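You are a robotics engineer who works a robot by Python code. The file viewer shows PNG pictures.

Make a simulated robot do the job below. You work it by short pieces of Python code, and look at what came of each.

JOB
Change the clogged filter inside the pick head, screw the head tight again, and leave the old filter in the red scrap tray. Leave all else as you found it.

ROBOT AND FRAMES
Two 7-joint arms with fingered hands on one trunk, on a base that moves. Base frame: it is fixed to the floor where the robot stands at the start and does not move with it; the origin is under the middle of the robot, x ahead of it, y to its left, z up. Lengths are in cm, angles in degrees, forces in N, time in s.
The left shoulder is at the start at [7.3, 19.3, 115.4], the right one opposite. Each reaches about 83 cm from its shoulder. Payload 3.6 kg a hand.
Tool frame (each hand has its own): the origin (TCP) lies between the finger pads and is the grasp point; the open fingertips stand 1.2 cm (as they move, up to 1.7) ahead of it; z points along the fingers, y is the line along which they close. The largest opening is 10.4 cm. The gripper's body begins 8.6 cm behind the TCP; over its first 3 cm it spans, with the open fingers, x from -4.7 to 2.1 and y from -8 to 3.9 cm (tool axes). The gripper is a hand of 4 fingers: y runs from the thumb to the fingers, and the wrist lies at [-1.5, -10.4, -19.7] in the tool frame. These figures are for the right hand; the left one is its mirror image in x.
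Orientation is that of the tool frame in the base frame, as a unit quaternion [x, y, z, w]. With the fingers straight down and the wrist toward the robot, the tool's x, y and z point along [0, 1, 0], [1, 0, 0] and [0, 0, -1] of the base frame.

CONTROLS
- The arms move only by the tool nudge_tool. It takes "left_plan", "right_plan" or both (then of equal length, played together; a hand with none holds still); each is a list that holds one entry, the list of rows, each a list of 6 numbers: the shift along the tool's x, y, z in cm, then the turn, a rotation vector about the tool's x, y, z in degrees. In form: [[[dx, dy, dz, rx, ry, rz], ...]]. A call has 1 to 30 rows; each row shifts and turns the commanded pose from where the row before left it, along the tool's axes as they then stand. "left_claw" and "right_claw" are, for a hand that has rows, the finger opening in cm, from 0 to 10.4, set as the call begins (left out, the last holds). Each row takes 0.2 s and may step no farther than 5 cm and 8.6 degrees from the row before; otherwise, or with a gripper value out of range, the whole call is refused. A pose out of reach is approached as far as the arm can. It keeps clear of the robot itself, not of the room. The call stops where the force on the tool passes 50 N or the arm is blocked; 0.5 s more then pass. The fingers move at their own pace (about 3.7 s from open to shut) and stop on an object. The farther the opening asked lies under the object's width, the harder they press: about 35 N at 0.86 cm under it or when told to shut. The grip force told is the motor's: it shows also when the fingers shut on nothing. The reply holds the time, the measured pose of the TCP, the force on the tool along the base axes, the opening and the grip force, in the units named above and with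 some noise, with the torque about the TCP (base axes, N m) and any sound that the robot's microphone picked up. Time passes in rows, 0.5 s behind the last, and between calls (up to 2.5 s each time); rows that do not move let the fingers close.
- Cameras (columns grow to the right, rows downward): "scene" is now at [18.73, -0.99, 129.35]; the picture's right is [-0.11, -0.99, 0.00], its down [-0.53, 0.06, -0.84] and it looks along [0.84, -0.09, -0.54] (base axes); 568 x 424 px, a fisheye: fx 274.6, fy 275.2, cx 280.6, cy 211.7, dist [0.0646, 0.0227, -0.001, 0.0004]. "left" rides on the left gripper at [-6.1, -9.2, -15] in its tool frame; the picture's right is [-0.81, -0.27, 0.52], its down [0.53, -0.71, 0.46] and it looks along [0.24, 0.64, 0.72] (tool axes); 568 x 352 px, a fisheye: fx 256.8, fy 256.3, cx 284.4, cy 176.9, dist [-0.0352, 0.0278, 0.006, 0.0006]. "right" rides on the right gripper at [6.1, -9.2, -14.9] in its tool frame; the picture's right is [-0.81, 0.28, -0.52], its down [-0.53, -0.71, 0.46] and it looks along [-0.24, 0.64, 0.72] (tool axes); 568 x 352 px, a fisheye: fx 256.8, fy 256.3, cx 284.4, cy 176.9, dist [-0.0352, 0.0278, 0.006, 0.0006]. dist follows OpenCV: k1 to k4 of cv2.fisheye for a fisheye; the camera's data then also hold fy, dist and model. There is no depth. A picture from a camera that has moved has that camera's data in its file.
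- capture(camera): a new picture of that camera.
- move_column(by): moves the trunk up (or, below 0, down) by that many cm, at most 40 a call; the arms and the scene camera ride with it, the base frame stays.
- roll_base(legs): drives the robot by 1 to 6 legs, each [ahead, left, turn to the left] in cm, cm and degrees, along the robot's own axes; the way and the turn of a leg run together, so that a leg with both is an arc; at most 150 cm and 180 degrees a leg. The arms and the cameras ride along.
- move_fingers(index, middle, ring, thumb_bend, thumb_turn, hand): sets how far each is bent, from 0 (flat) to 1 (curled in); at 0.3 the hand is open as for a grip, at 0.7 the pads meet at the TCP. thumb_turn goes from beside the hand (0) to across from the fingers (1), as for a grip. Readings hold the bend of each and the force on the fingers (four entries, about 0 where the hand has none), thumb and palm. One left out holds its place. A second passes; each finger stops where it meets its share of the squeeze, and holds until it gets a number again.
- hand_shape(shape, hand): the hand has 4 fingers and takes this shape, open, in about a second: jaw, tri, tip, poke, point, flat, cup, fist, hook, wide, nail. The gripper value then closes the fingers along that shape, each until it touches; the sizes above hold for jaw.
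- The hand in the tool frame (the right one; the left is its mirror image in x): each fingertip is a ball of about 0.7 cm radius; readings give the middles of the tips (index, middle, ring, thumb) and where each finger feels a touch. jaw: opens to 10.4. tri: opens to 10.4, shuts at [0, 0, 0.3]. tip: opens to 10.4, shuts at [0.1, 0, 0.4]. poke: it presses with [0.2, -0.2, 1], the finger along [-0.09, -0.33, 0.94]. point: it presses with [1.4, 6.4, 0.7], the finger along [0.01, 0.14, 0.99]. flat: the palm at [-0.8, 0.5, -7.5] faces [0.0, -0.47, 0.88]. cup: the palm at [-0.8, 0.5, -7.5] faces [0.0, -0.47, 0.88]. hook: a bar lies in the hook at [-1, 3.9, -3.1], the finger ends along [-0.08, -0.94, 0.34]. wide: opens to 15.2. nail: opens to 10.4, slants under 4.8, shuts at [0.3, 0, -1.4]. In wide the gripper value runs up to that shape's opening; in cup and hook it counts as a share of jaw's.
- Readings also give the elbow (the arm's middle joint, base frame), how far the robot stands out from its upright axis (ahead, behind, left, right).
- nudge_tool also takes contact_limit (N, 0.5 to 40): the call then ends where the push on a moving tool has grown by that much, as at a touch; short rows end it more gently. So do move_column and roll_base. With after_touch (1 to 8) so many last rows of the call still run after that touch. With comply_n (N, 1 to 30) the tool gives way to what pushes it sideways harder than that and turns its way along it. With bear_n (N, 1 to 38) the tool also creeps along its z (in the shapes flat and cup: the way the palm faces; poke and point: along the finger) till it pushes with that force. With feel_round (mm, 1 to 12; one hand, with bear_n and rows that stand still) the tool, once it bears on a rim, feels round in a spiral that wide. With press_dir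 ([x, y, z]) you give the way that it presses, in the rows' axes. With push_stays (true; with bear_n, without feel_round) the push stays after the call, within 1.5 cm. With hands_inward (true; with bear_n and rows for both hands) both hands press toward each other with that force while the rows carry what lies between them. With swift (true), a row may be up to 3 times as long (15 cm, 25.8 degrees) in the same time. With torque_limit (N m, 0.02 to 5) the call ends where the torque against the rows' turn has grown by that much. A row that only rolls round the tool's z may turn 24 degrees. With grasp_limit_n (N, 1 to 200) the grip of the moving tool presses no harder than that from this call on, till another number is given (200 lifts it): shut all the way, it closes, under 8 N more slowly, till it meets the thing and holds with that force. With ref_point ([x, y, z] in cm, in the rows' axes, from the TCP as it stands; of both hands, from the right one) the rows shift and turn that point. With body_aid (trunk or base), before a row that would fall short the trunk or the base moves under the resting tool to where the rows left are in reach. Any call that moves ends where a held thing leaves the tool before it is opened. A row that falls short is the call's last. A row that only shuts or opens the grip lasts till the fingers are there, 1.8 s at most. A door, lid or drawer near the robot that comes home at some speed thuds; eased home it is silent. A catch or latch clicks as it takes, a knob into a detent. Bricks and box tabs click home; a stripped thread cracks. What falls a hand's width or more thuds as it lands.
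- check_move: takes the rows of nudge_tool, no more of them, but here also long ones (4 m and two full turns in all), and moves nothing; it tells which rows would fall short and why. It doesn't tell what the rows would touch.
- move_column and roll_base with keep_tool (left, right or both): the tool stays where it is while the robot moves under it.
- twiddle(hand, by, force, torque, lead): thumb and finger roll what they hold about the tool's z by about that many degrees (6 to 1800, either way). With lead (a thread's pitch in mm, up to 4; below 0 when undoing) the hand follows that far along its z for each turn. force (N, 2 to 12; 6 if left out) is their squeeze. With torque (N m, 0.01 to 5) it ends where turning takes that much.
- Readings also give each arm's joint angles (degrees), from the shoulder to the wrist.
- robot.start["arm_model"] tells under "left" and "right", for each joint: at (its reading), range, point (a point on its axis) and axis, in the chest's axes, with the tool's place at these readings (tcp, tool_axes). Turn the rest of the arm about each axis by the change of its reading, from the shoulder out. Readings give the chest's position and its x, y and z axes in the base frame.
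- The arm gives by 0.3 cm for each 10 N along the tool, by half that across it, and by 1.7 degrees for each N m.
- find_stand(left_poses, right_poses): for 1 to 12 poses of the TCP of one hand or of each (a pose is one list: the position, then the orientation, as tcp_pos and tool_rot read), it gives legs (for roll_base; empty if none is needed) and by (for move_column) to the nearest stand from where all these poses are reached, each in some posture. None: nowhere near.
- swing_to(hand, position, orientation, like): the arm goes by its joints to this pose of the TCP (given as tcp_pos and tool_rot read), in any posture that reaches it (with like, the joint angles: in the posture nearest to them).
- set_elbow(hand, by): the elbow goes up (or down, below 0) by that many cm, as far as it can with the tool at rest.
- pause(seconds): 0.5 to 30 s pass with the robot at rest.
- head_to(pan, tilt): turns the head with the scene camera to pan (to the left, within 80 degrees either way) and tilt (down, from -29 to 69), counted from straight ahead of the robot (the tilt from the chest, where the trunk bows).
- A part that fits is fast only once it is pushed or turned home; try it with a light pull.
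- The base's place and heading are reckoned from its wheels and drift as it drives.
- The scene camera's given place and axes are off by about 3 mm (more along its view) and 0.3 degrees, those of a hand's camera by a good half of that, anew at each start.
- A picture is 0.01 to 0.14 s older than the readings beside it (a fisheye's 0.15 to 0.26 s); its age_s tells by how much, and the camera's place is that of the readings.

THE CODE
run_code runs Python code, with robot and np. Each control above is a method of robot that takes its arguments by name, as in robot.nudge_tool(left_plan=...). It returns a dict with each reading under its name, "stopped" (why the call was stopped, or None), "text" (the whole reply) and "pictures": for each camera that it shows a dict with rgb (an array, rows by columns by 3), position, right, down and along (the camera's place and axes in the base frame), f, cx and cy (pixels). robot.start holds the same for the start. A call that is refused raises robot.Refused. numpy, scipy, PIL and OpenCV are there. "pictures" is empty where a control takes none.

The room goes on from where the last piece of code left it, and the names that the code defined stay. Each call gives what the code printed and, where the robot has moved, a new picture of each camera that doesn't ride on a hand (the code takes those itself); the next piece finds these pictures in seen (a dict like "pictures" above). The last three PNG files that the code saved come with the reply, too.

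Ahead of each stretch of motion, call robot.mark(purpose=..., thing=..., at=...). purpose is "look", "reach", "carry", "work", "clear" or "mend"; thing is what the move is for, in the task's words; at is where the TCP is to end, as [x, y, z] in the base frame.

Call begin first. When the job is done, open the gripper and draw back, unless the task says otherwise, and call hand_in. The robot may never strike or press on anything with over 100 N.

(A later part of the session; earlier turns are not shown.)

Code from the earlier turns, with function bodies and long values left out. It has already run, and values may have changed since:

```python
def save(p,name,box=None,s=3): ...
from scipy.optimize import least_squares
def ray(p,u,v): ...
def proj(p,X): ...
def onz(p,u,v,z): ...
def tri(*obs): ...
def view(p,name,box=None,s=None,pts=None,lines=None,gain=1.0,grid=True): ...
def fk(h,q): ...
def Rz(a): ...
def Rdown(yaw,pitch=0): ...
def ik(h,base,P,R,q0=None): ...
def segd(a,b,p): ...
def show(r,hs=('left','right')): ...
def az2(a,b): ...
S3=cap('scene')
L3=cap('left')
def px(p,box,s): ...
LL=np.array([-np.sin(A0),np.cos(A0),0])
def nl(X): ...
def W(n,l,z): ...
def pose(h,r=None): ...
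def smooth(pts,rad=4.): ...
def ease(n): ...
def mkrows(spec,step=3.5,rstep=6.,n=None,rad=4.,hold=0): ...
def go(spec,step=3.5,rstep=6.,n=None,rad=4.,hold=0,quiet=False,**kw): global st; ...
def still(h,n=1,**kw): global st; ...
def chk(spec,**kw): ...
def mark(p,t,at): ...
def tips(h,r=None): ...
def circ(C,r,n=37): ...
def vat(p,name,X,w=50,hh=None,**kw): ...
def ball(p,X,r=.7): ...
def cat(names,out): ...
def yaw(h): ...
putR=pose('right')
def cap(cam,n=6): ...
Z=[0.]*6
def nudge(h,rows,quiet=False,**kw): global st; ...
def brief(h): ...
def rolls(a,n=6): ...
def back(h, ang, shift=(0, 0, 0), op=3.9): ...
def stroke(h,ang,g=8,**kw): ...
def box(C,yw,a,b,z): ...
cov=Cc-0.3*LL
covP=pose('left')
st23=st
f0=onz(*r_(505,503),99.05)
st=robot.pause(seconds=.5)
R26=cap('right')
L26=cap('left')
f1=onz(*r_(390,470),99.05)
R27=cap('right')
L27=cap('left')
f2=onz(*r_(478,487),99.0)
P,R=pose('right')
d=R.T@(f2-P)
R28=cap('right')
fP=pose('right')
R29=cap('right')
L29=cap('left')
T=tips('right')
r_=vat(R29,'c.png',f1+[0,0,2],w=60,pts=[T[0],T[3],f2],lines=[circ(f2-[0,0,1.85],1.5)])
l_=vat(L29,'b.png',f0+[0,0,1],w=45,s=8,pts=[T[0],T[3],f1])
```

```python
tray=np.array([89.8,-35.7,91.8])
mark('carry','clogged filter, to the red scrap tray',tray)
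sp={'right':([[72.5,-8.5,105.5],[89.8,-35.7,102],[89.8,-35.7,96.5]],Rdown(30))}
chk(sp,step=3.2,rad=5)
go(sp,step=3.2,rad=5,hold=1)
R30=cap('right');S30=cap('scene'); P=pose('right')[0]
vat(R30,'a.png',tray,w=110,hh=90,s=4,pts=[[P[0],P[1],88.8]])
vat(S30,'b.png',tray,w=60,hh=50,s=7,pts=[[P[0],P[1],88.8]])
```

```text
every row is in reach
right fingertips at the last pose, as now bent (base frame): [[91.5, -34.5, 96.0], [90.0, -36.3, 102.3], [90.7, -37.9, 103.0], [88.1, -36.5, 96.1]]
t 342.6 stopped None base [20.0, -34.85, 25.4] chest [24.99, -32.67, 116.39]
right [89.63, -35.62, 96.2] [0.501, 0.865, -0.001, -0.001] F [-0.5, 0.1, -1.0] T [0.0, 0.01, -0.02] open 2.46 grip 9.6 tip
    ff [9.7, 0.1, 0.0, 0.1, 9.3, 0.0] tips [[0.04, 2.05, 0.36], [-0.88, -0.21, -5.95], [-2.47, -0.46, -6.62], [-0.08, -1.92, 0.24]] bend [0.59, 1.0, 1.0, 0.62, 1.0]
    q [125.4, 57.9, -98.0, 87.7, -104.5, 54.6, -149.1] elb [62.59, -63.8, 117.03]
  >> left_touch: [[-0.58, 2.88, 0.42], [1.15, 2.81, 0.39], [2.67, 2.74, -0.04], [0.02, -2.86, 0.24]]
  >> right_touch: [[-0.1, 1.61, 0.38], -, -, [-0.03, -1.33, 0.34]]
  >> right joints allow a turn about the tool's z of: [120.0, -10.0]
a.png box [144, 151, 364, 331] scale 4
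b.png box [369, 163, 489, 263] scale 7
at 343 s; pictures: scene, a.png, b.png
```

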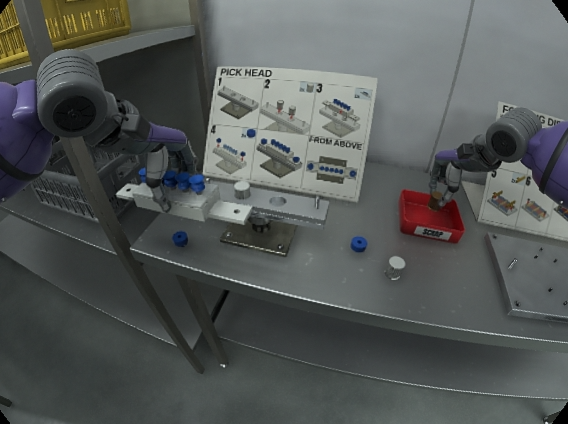

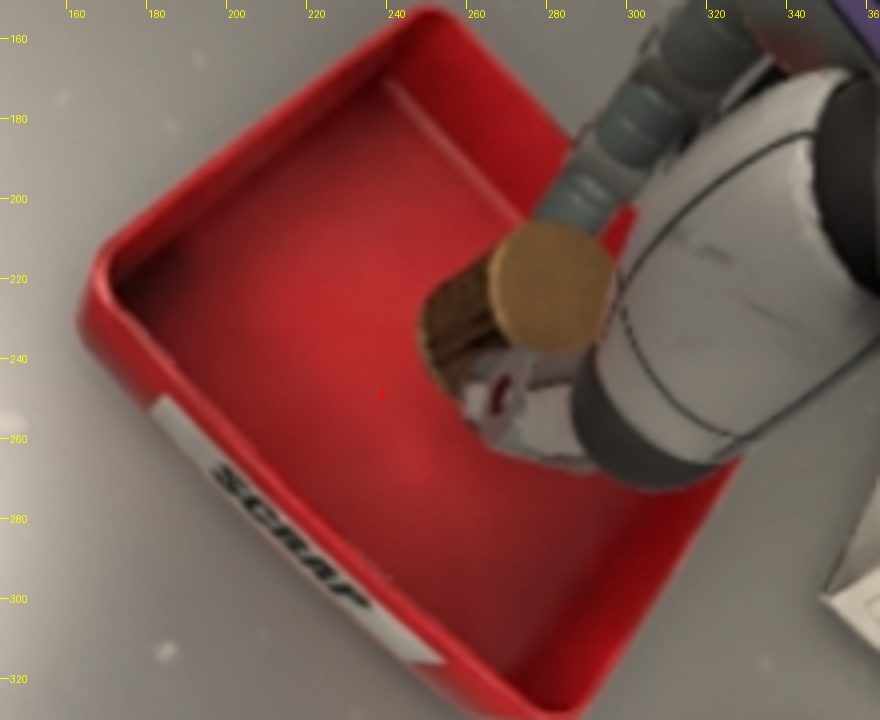

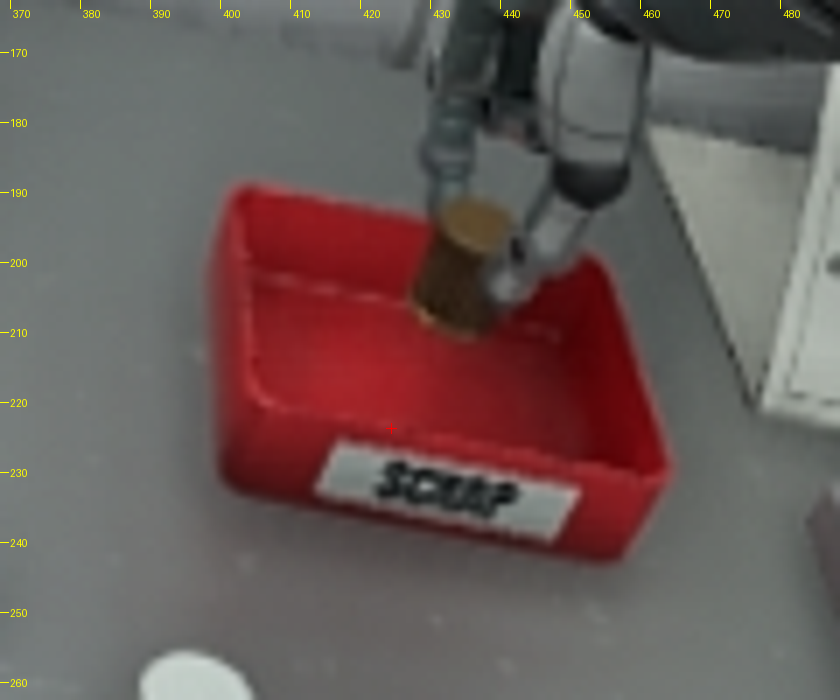

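```python
P=pose('right')[0]
s=go({'right':([[P[0]+.4,P[1],90.9]],None)},n=16,contact_limit=2.5,quiet=True); brief('right')
if s and 91<st['right_tcp_pos'][2]<92.8:
    mark('clear','clogged filter',pose('right')[0]+[0,0,5])
    nudge('right',[Z],right_claw=4.6)
    P=pose('right')[0]; fn=np.array([71.9,-30.6,92.0])
    mark('reach','new filter',fn+[0,0,-.4])
    go({'right':([P+[0,0,7],fn+[0,0,6],fn+[0,0,2.8]],Rdown(35))},step=2.8,hold=2)
    R31=cap('right');S31=cap('scene');T=tips('right')
    s_=vat(S31,'b.png',fn+[5,-2,0],w=70,hh=60,s=6)
    r_=vat(R31,'c.png',fn+[0,0,1],w=60,pts=[T[0],T[3],fn],lines=[circ(fn,1.4),circ(fn-[0,0,3.4],1.4)])
```

```text
346.2 [90.08, -35.32, 91.52] yaw 29.8 F [0.8, -0.4, 1.2]  T [-0.03, 0.0, -0.01] op 2.45 ff [9.7, 0.1, 0.1, 0.0, 9.6, 0.0] [[-0.09, 1.58, 0.38], None, None, [-0.04, -1.38, 0.42]] stopped in row 15 (right hand): the force on the tool changed by as much as was asked; the commanded pose now lies on the row's line, as far along as the tool got []
347.7 [90.22, -35.56, 91.52] yaw 29.8 F [0.2, -0.9, -0.3] [-0.01, -0.11, 0.31] T [-0.01, -0.02, 0.02] op 4.58 ff [0.0, 0.1, 0.0, 0.1, 0.1, 0.1]   []
t 351.0 stopped None base [20.0, -34.85, 25.4] chest [24.95, -32.71, 116.4]
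right [71.96, -30.66, 94.88] [0.462, 0.887, 0.002, -0.004] F [-0.4, 0.3, 0.6] T [0.01, -0.01, -0.01] open 4.62 grip 0.1 tip
    ff [0.0, 0.0, 0.0, 0.0, 0.0, 0.0] tips [[0.04, 2.93, 0.41], [-0.87, -0.43, -4.63], [-2.45, -0.74, -5.47], [0.02, -3.14, 0.34]] bend [0.52, 0.93, 0.95, 0.53, 1.0]
    q [126.5, 63.6, -100.0, 127.9, -121.9, 65.1, -117.0] elb [60.96, -66.46, 116.86]
  >> left_mean force: [-0.4, -0.04, -1.48]
  >> left_touch: [[-0.54, 2.87, 0.39], [1.13, 2.78, 0.42], [2.62, 2.88, 0.12], [0.07, -2.71, 0.34]]
  >> right_mean force: [-0.11, 0.33, -0.84]
  >> right joints allow a turn about the tool's z of: [310.0, -30.0]
b.png box [339, 186, 479, 306] scale 6
c.png box [208, 173, 328, 293] scale 8
at 351 s; pictures: scene, b.png, c.png
```

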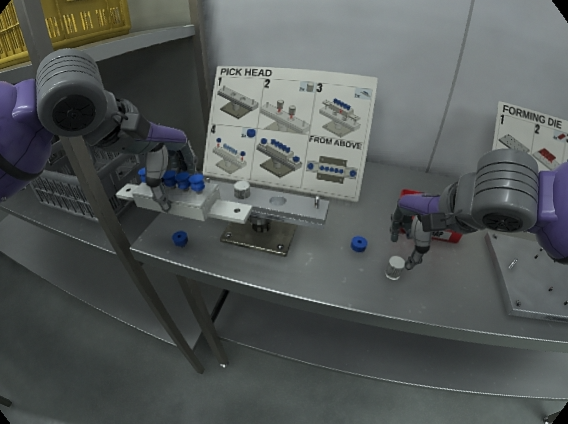

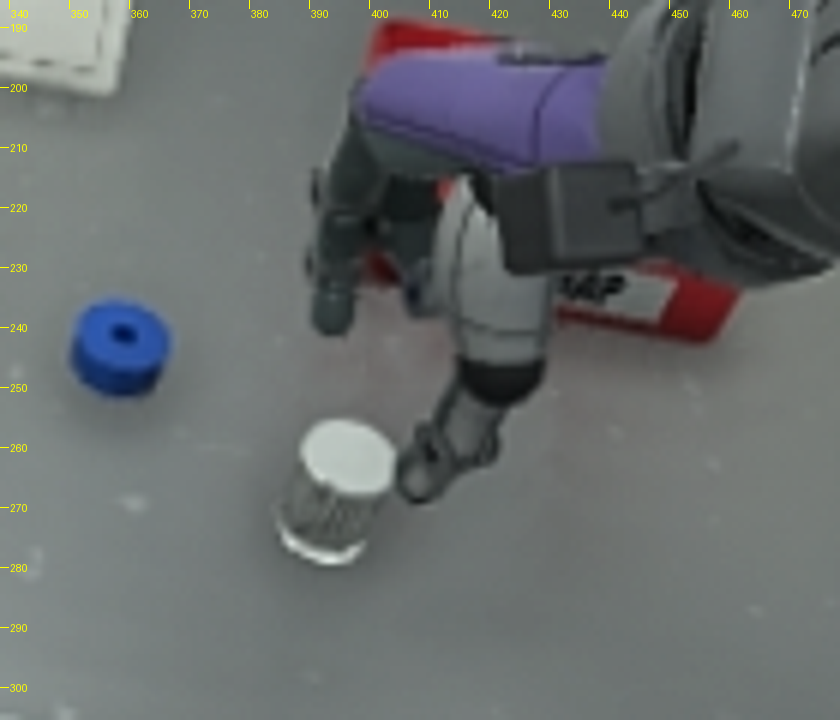

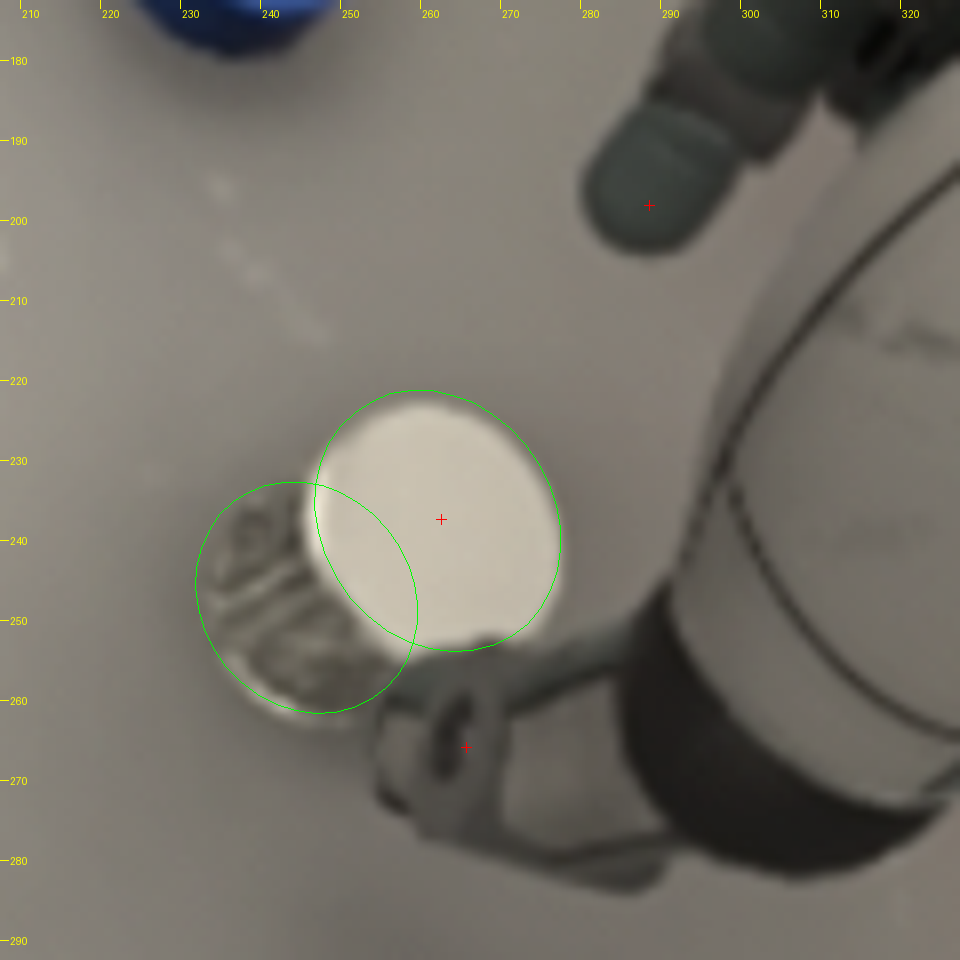

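```python
fn1=onz(*r_(436,537),91.85); print(fn1)
mark('reach','new filter',fn1+[0,0,-.4])
go({'right':([fn1+[0,0,1.5],fn1+[0,0,-.4]],Rdown(35))},step=1.0,contact_limit=4,right_claw=4.1,hold=2,quiet=True); brief('right')
R32=cap('right');S32=cap('scene');T=tips('right')
s_=vat(S32,'b.png',fn1,w=35,s=10)
r_=vat(R32,'c.png',fn1,w=60,pts=[T[0],T[3],fn1],lines=[circ(fn1,1.42),circ(fn1-[0,0,3.3],1.42)])
```

```text
[ 71.82803729 -30.72985144  91.85      ]
353.0 [71.66, -30.67, 91.4] yaw 35.5 F [0.4, -0.4, 0.1] [0.12, -0.16, -0.48] T [-0.01, 0.01, 0.03] op 4.28 ff [0.1, 0.0, 0.0, 0.0, 0.0, 0.0]   []
b.png box [359, 227, 429, 297] scale 10
c.png box [223, 165, 343, 285] scale 8
at 353 s; pictures: scene, b.png, c.png
```

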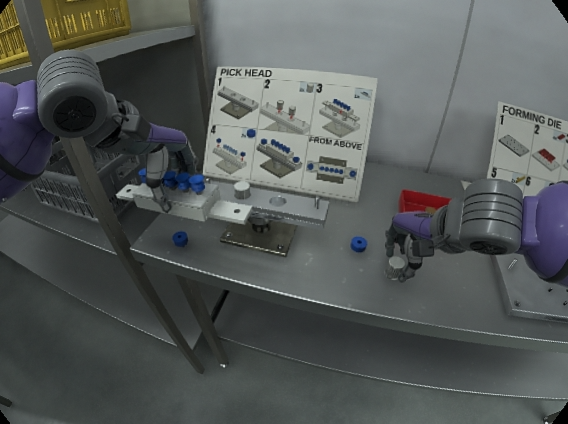

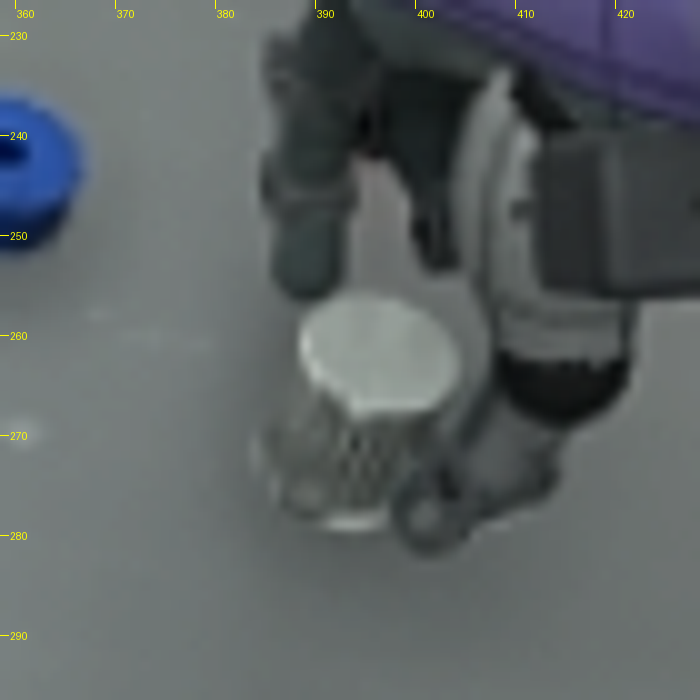

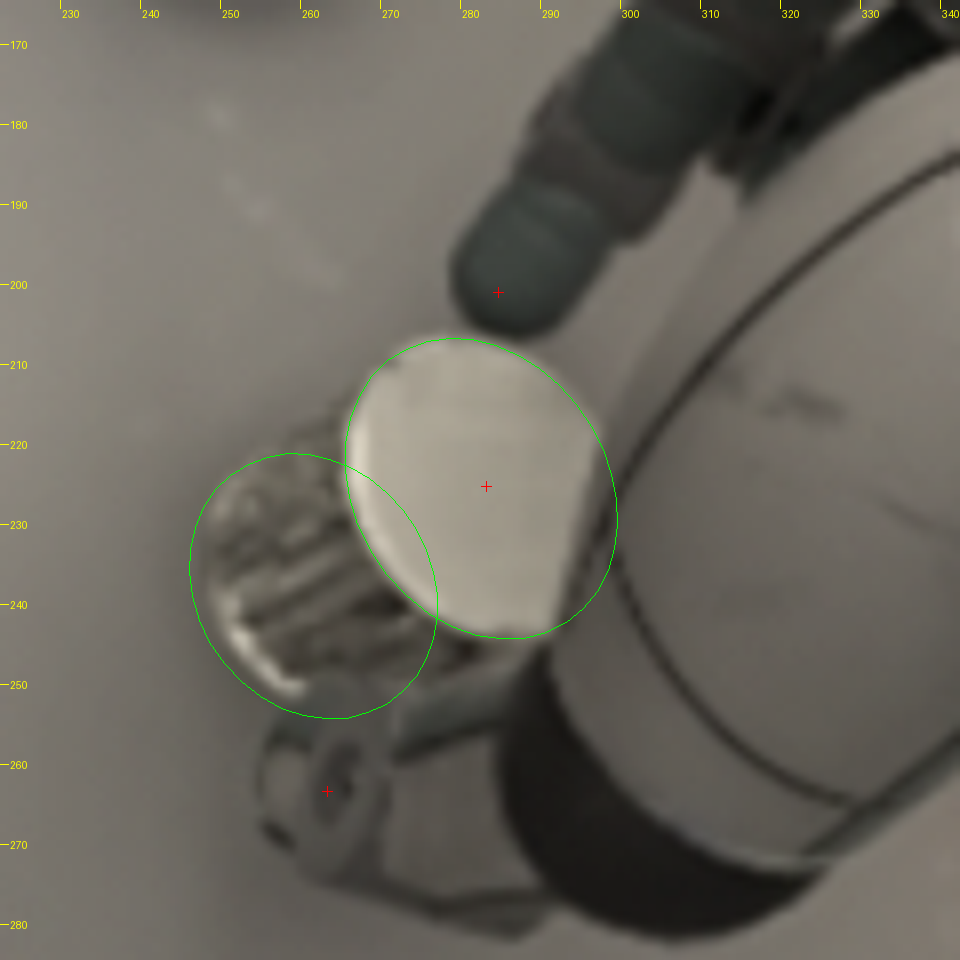

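```python
nudge('right',[Z,Z,Z],right_claw=0,grasp_limit_n=10)
if st['right_opening']>1.8 and min(st['right_finger forces'][0],st['right_finger forces'][4])>4:
    mark('carry','new filter, into the empty pocket',fP[0])
    go({'right':([[71.7,-30.2,104.8],[71.45,-6.65,104.8],[71.45,-6.65,101.0]],Rdown(35))},step=2.8,rad=6,hold=3,quiet=True); brief('right')
R33=cap('right');L33=cap('left');S33=cap('scene');T=tips('right'); st33=st
pk=f2-[0,0,1.85]
s_=vat(S33,'a.png',f0,w=35,s=10)
r_=vat(R33,'c.png',f1+[0,0,1],w=60,pts=[T[0],T[3]],lines=[circ(pk,1.5)])
l_=vat(L33,'b.png',f0+[0,0,1],w=45,s=10,pts=[T[0],T[3]])
```

```text
355.1 [71.66, -30.67, 91.42] yaw 35.5 F [-0.3, -0.7, -0.3] [-0.17, 0.0, 0.08] T [-0.02, -0.02, 0.0] op 2.49 ff [8.7, 0.0, 0.0, 0.0, 8.3, 0.0] [[0.01, 1.43, 0.37], None, None, [-0.19, -1.41, 0.3]]  []
359.7 [71.68, -6.69, 100.97] yaw 35.0 F [0.1, 0.6, -0.7] [0.15, 0.13, -0.31] T [0.04, 0.01, -0.04] op 2.62 ff [9.0, 0.1, 0.0, 0.0, 8.6, 0.0] [[-0.04, 1.48, 0.41], None, None, [-0.09, -1.43, 0.28]]  []
a.png box [241, 156, 311, 226] scale 10
c.png box [211, 169, 331, 289] scale 8
b.png box [334, 40, 424, 130] scale 10
at 360 s; pictures: scene, a.png, c.png, b.png
```

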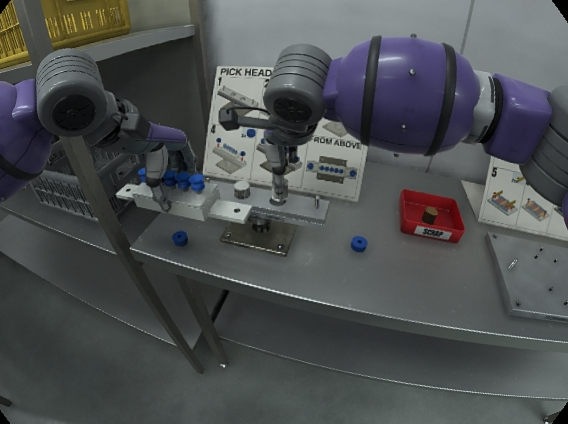

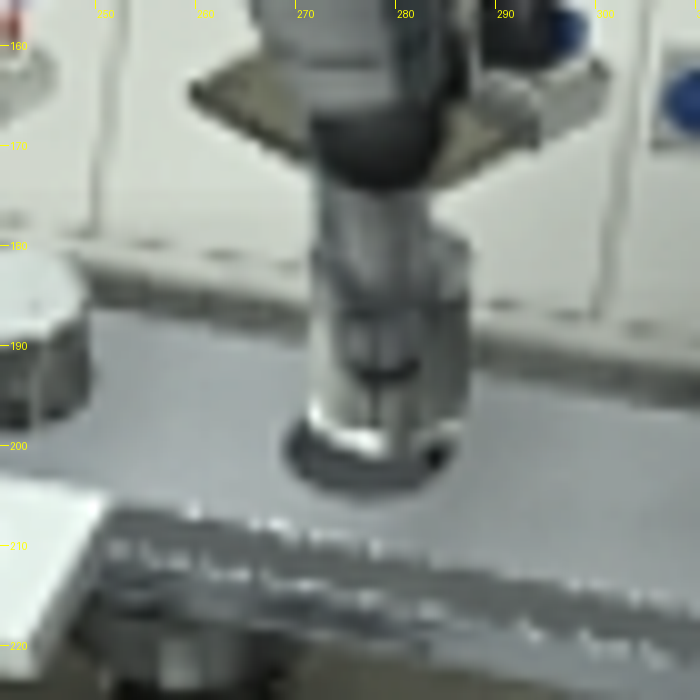

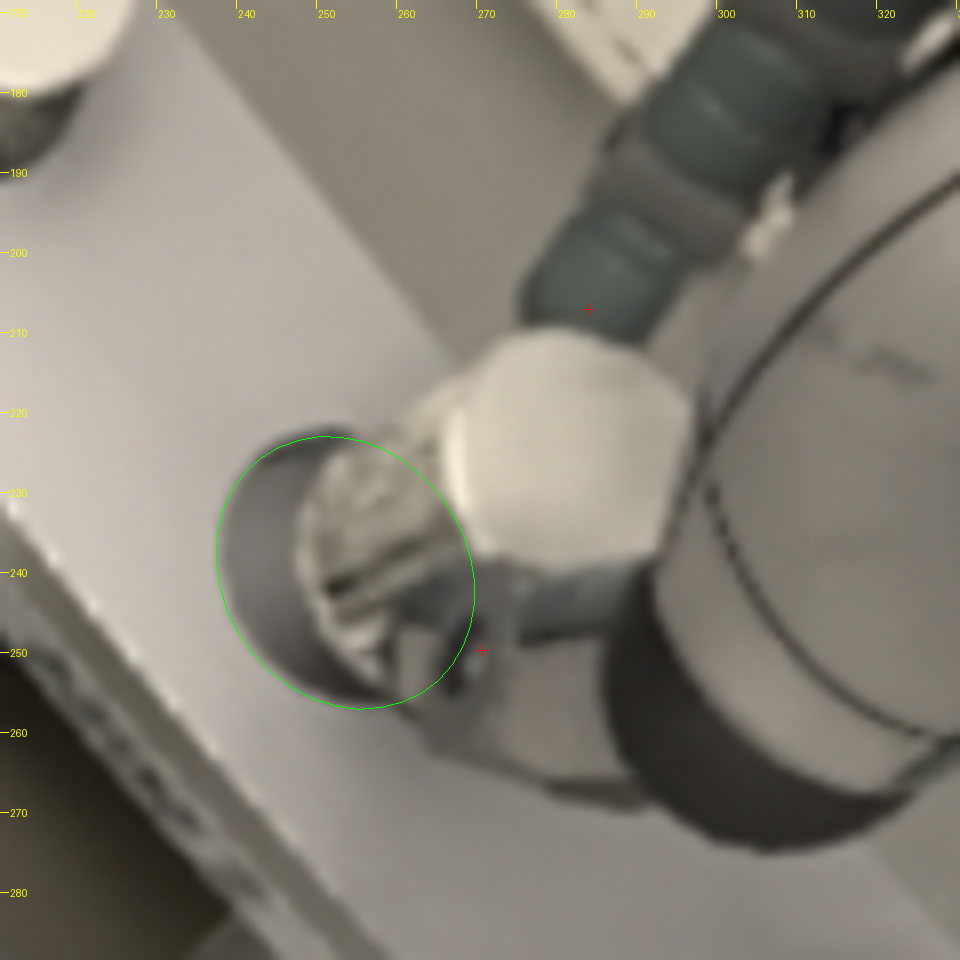

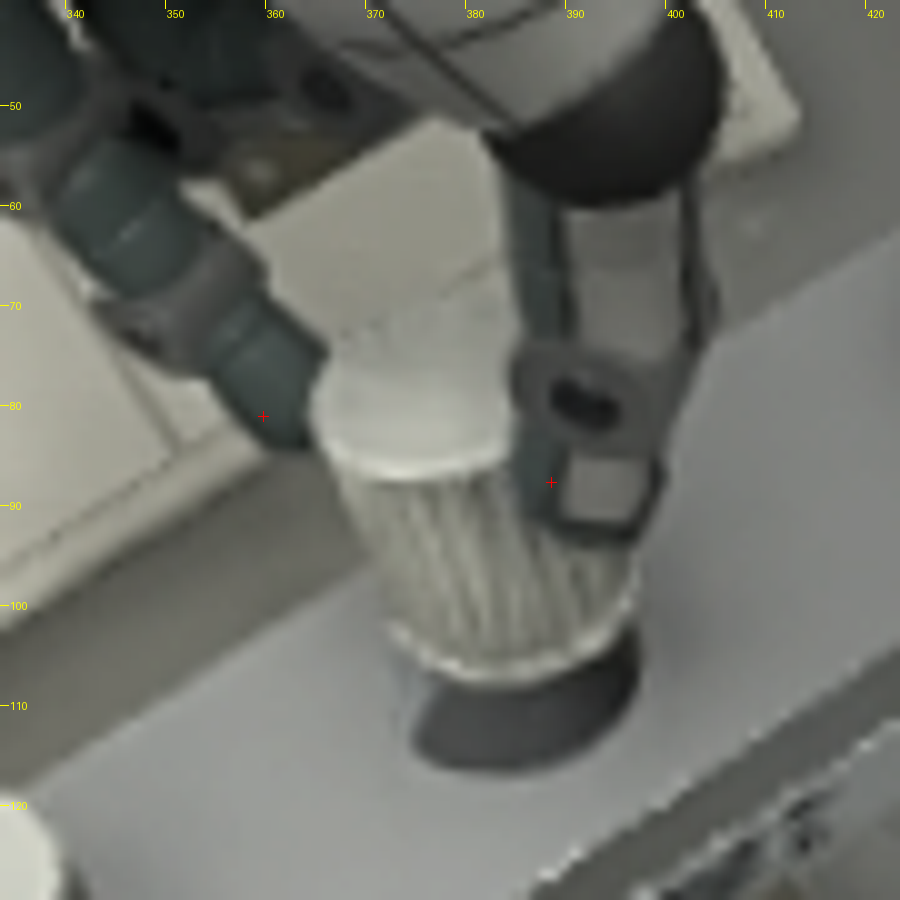

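```python
pc=tri(s_(369,444),l_(521,672)); fb=tri(s_(388,406),l_(514,592)); print(pc,fb,pc[0]-fb[0])
def fitc(p,pts,z,r):
    Q=np.array([onz(*q,z) for q in pts])[:,:2]; c0=Q.mean(0)
    best=None
    for d in ((1,0),(-1,0),(0,1),(0,-1)):
        s=least_squares(lambda c:np.linalg.norm(Q-c,axis=1)-r,c0+np.array(d)*.7)
        if best is None or s.cost<best.cost: best=s
    return np.r_[best.x,z].round(2),np.abs(best.fun).max().round(2)
pkR=fitc(R33,[r_(*q) for q in ((330,426),(260,455),(221,550),(245,640),(300,688),(370,703))],97.15,1.5)
fbR=fitc(R33,[r_(*q) for q in ((335,455),(305,495),(296,540),(308,600),(340,650),(380,680))],100.97-2.6,1.42)
ftR=fitc(R33,[r_(*q) for q in ((560,326),(500,342),(460,385),(442,450),(455,510),(480,552))],100.97+.45,1.42)
print(pkR,fbR,ftR)
```

```text
(array([71.96, -7.04, 96.72]), [0.17, 0.17]) (array([72.25, -7.33, 97.59]), [0.11, 0.11]) [-0.29  0.29 -0.87]
(array([71.45, -6.46, 97.15]), np.float64(0.05)) (array([71.52, -6.82, 98.37]), np.float64(0.02)) (array([ 71.5 ,  -6.87, 101.42]), np.float64(0.02))
at 360 s; pictures: none, as the robot has not moved
```

```python
P=pose('right')[0]; d=np.array([-.25,.32,0])
go({'right':([P+d+[0,0,-.15],P+d+[0,0,-3.0]],None)},n=16,rad=.15,contact_limit=3,quiet=True); brief('right')
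st=robot.pause(seconds=.5); brief('right')
R34=cap('right');L34=cap('left');S34=cap('scene');T=tips('right')
s_=vat(S34,'a.png',f0,w=45,hh=30,s=10)
r_=vat(R34,'c.png',f1,w=60,s=6,pts=[T[0],T[3]],lines=[circ(pk,1.5)])
l_=vat(L34,'b.png',f0+[0,0,1],w=45,s=8,pts=[T[0],T[3]])
```

```text
362.2 [71.44, -6.39, 99.64] yaw 35.0 F [1.0, 0.5, -0.3]  T [0.0, 0.02, 0.02] op 2.67 ff [8.9, 0.0, 0.0, 0.0, 7.7, 0.1] [[-0.07, 1.48, 0.43], None, None, [0.0, -1.36, 0.29]] stopped in row 10 (right hand): the force on the tool changed by as much as was asked; the commanded pose now lies on the row's line, as far along as the tool got []
362.7 [71.44, -6.39, 99.66] yaw 35.0 F [1.2, -0.7, -0.4] [1.04, -0.23, -0.12] T [-0.02, 0.0, -0.03] op 2.62 ff [8.8, 0.0, 0.0, 0.0, 7.6, 0.0] [[0.06, 1.48, 0.37], None, None, [-0.01, -1.43, 0.25]]  []
a.png box [231, 161, 321, 221] scale 10
c.png box [217, 169, 337, 289] scale 6
b.png box [334, 40, 424, 130] scale 8
at 363 s; pictures: scene, a.png, c.png, b.png
```

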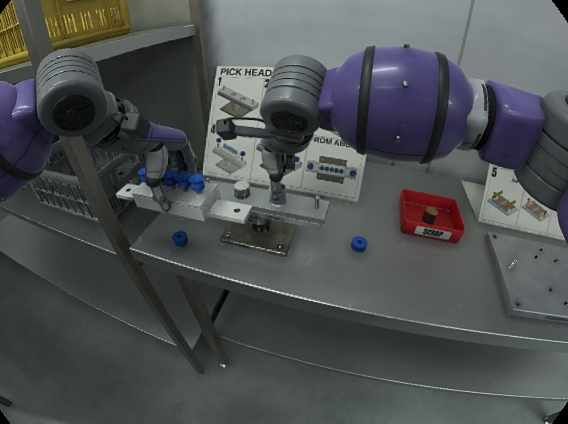

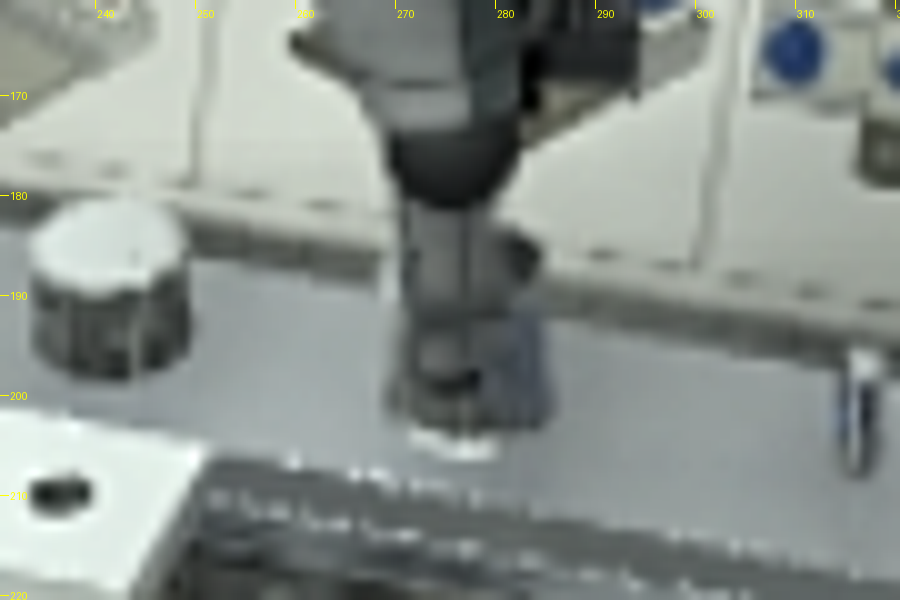

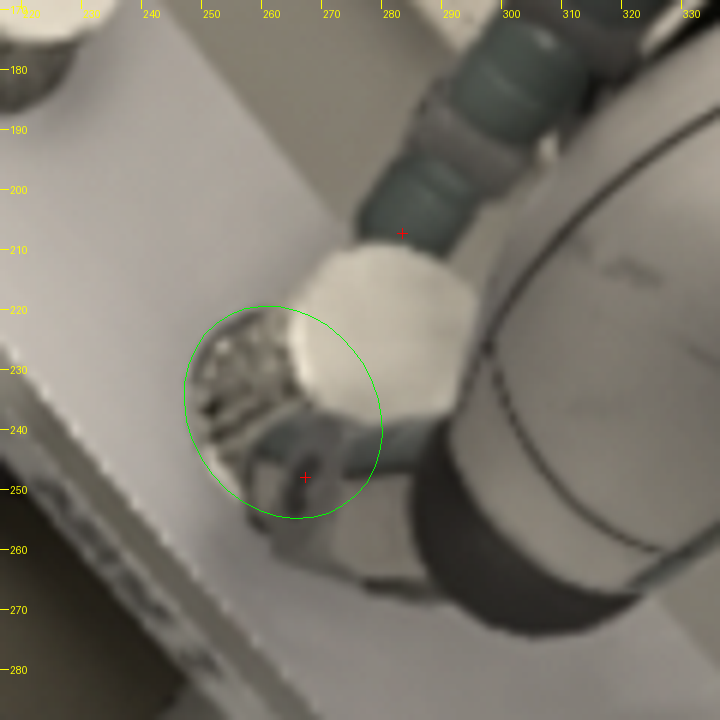

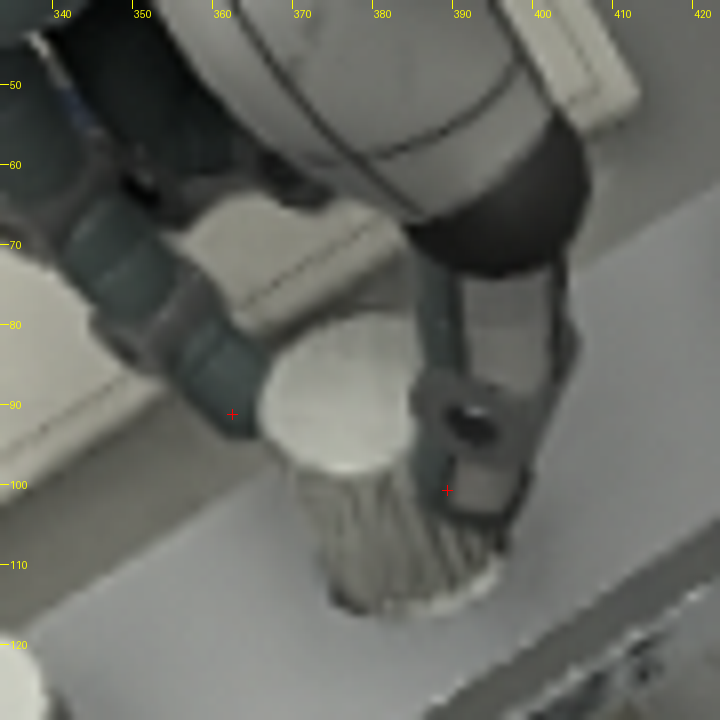

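```python
P=pose('right')[0]; d=np.array([.12,-.03,0])
mark('work','new filter, pressed home in its pocket',P+d+[0,0,-1])
go({'right':([P+d+[0,0,-.04],P+d+[0,0,-1.5]],None)},n=12,rad=.05,contact_limit=5,quiet=True); brief('right')
st=robot.pause(seconds=.5); brief('right')
R35=cap('right');L35=cap('left');S35=cap('scene');T=tips('right')
s_=vat(S35,'a.png',f0,w=45,hh=30,s=10)
r_=vat(R35,'c.png',f1,w=60,s=6,pts=[T[0],T[3]],lines=[circ(pk,1.5)])
l_=vat(L35,'b.png',f0+[0,0,1],w=45,s=8,pts=[T[0],T[3]])
```

```text
365.7 [71.34, -6.45, 98.66] yaw 35.0 F [-0.1, 0.4, 1.3]  T [0.0, 0.02, 0.01] op 2.56 ff [9.1, 0.1, 0.0, 0.0, 8.4, 0.0] [[0.02, 1.5, 0.34], None, None, [-0.05, -1.38, 0.31]] stopped in row 12 (right hand): the force on the tool changed by as much as was asked; the commanded pose now lies on the row's line, as far along as the tool got []
366.2 [71.34, -6.45, 98.66] yaw 35.0 F [0.3, -0.1, 1.8] [-0.16, 0.19, 1.77] T [0.0, 0.06, -0.02] op 2.56 ff [9.0, 0.1, 0.1, 0.0, 8.4, 0.1] [[-0.02, 1.49, 0.43], None, None, [-0.15, -1.36, 0.34]]  []
a.png box [231, 161, 321, 221] scale 10
c.png box [225, 165, 345, 285] scale 6
b.png box [334, 40, 424, 130] scale 8
at 366 s; pictures: scene, a.png, c.png, b.png
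```

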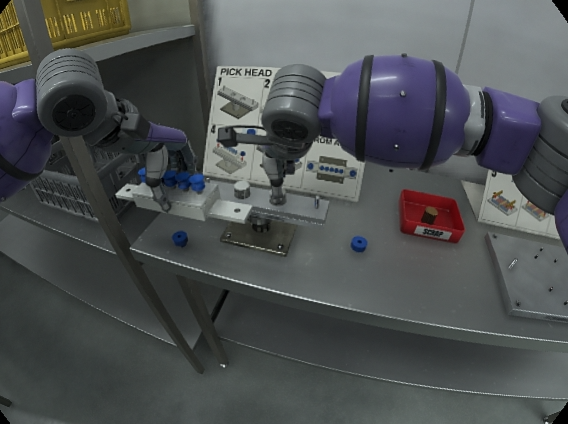

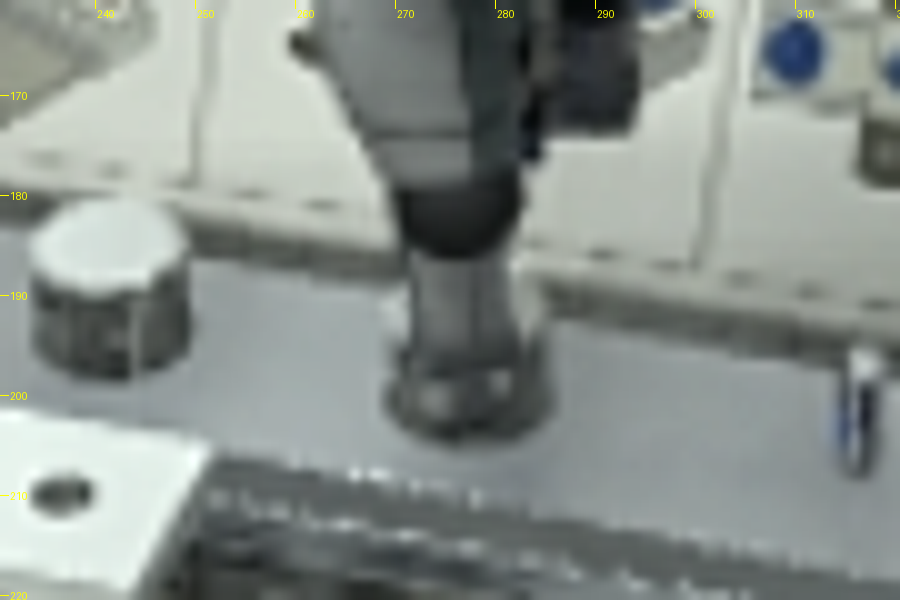

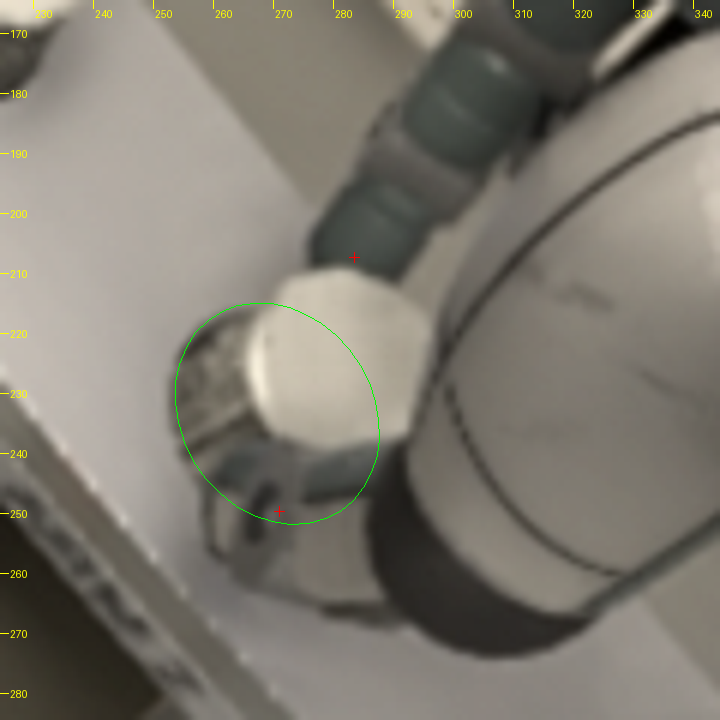

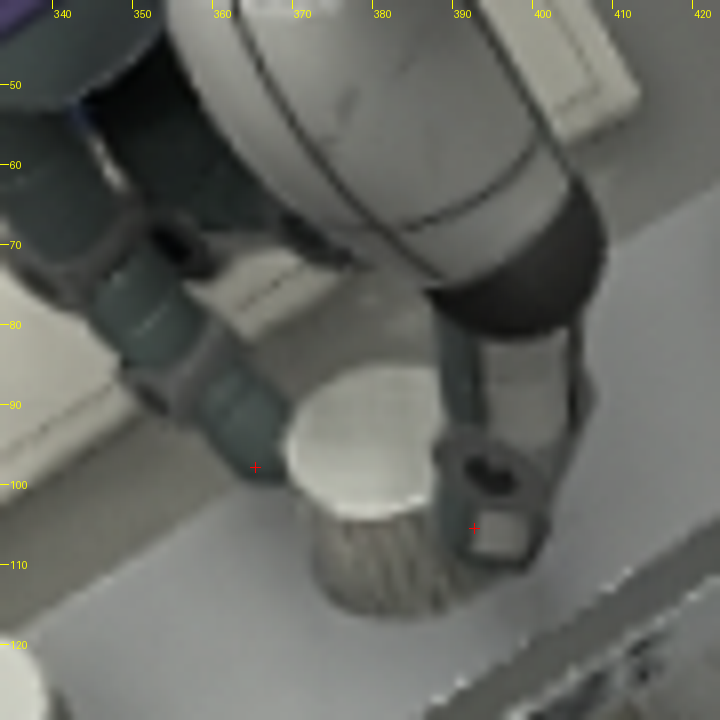

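```python
mark('clear','new filter',putR[0]+[0,0,11.5])
nudge('right',[Z],right_claw=4.8)
P=pose('right')[0]
go({'right':([P+[0,0,5.5],W(69.5,-36,101.5)],Rdown(55))},step=2.8,rad=4,quiet=True); brief('right')
mark('carry','cup block (cover of the pick head), back on its studs',covP[0])
go({'left':([st23['left_tcp_pos']],pose('left',st23)[1])},step=2.2,hold=3,quiet=True); brief('left')
L36=cap('left');R36=cap('right');S36=cap('scene'); st36=st
l_=vat(L36,'a.png',pose('left')[0],w=150,hh=110,s=4)
r_=vat(R36,'b.png',cov-4*LL,w=90,hh=90,s=5)
s_=vat(S36,'c.png',cov,w=80,hh=60,s=7)
```

```text
367.8 [71.35, -6.45, 98.61] yaw 35.0 F [-0.2, 0.1, 0.9] [-0.02, 0.04, 0.45] T [0.01, 0.02, 0.0] op 4.77 ff [0.1, 0.0, 0.0, 0.0, 0.0, 0.0]   []
370.5 [74.65, -23.36, 101.39] yaw 54.7 F [0.9, -0.3, 0.5]  T [0.0, 0.02, 0.02] op 4.78 ff [0.0, 0.1, 0.1, 0.1, 0.0, 0.0]   []
373.2 [70.97, -3.63, 103.27] yaw 11.3 F [0.7, -0.5, -0.6] [0.01, 0.03, -1.67] T [-0.03, -0.04, -0.02] op 4.51 ff [13.6, 7.7, 3.6, 0.1, 24.9, 0.1] [[-0.6, 2.9, 0.41], [1.07, 2.82, 0.36], [2.66, 2.77, 0.08], [-0.03, -2.76, 0.27]]  []
a.png box [137, 116, 437, 336] scale 4
b.png box [116, -1, 296, 179] scale 5
c.png box [178, 129, 338, 249] scale 7
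at 373 s; pictures: scene, a.png, b.png, c.png
```

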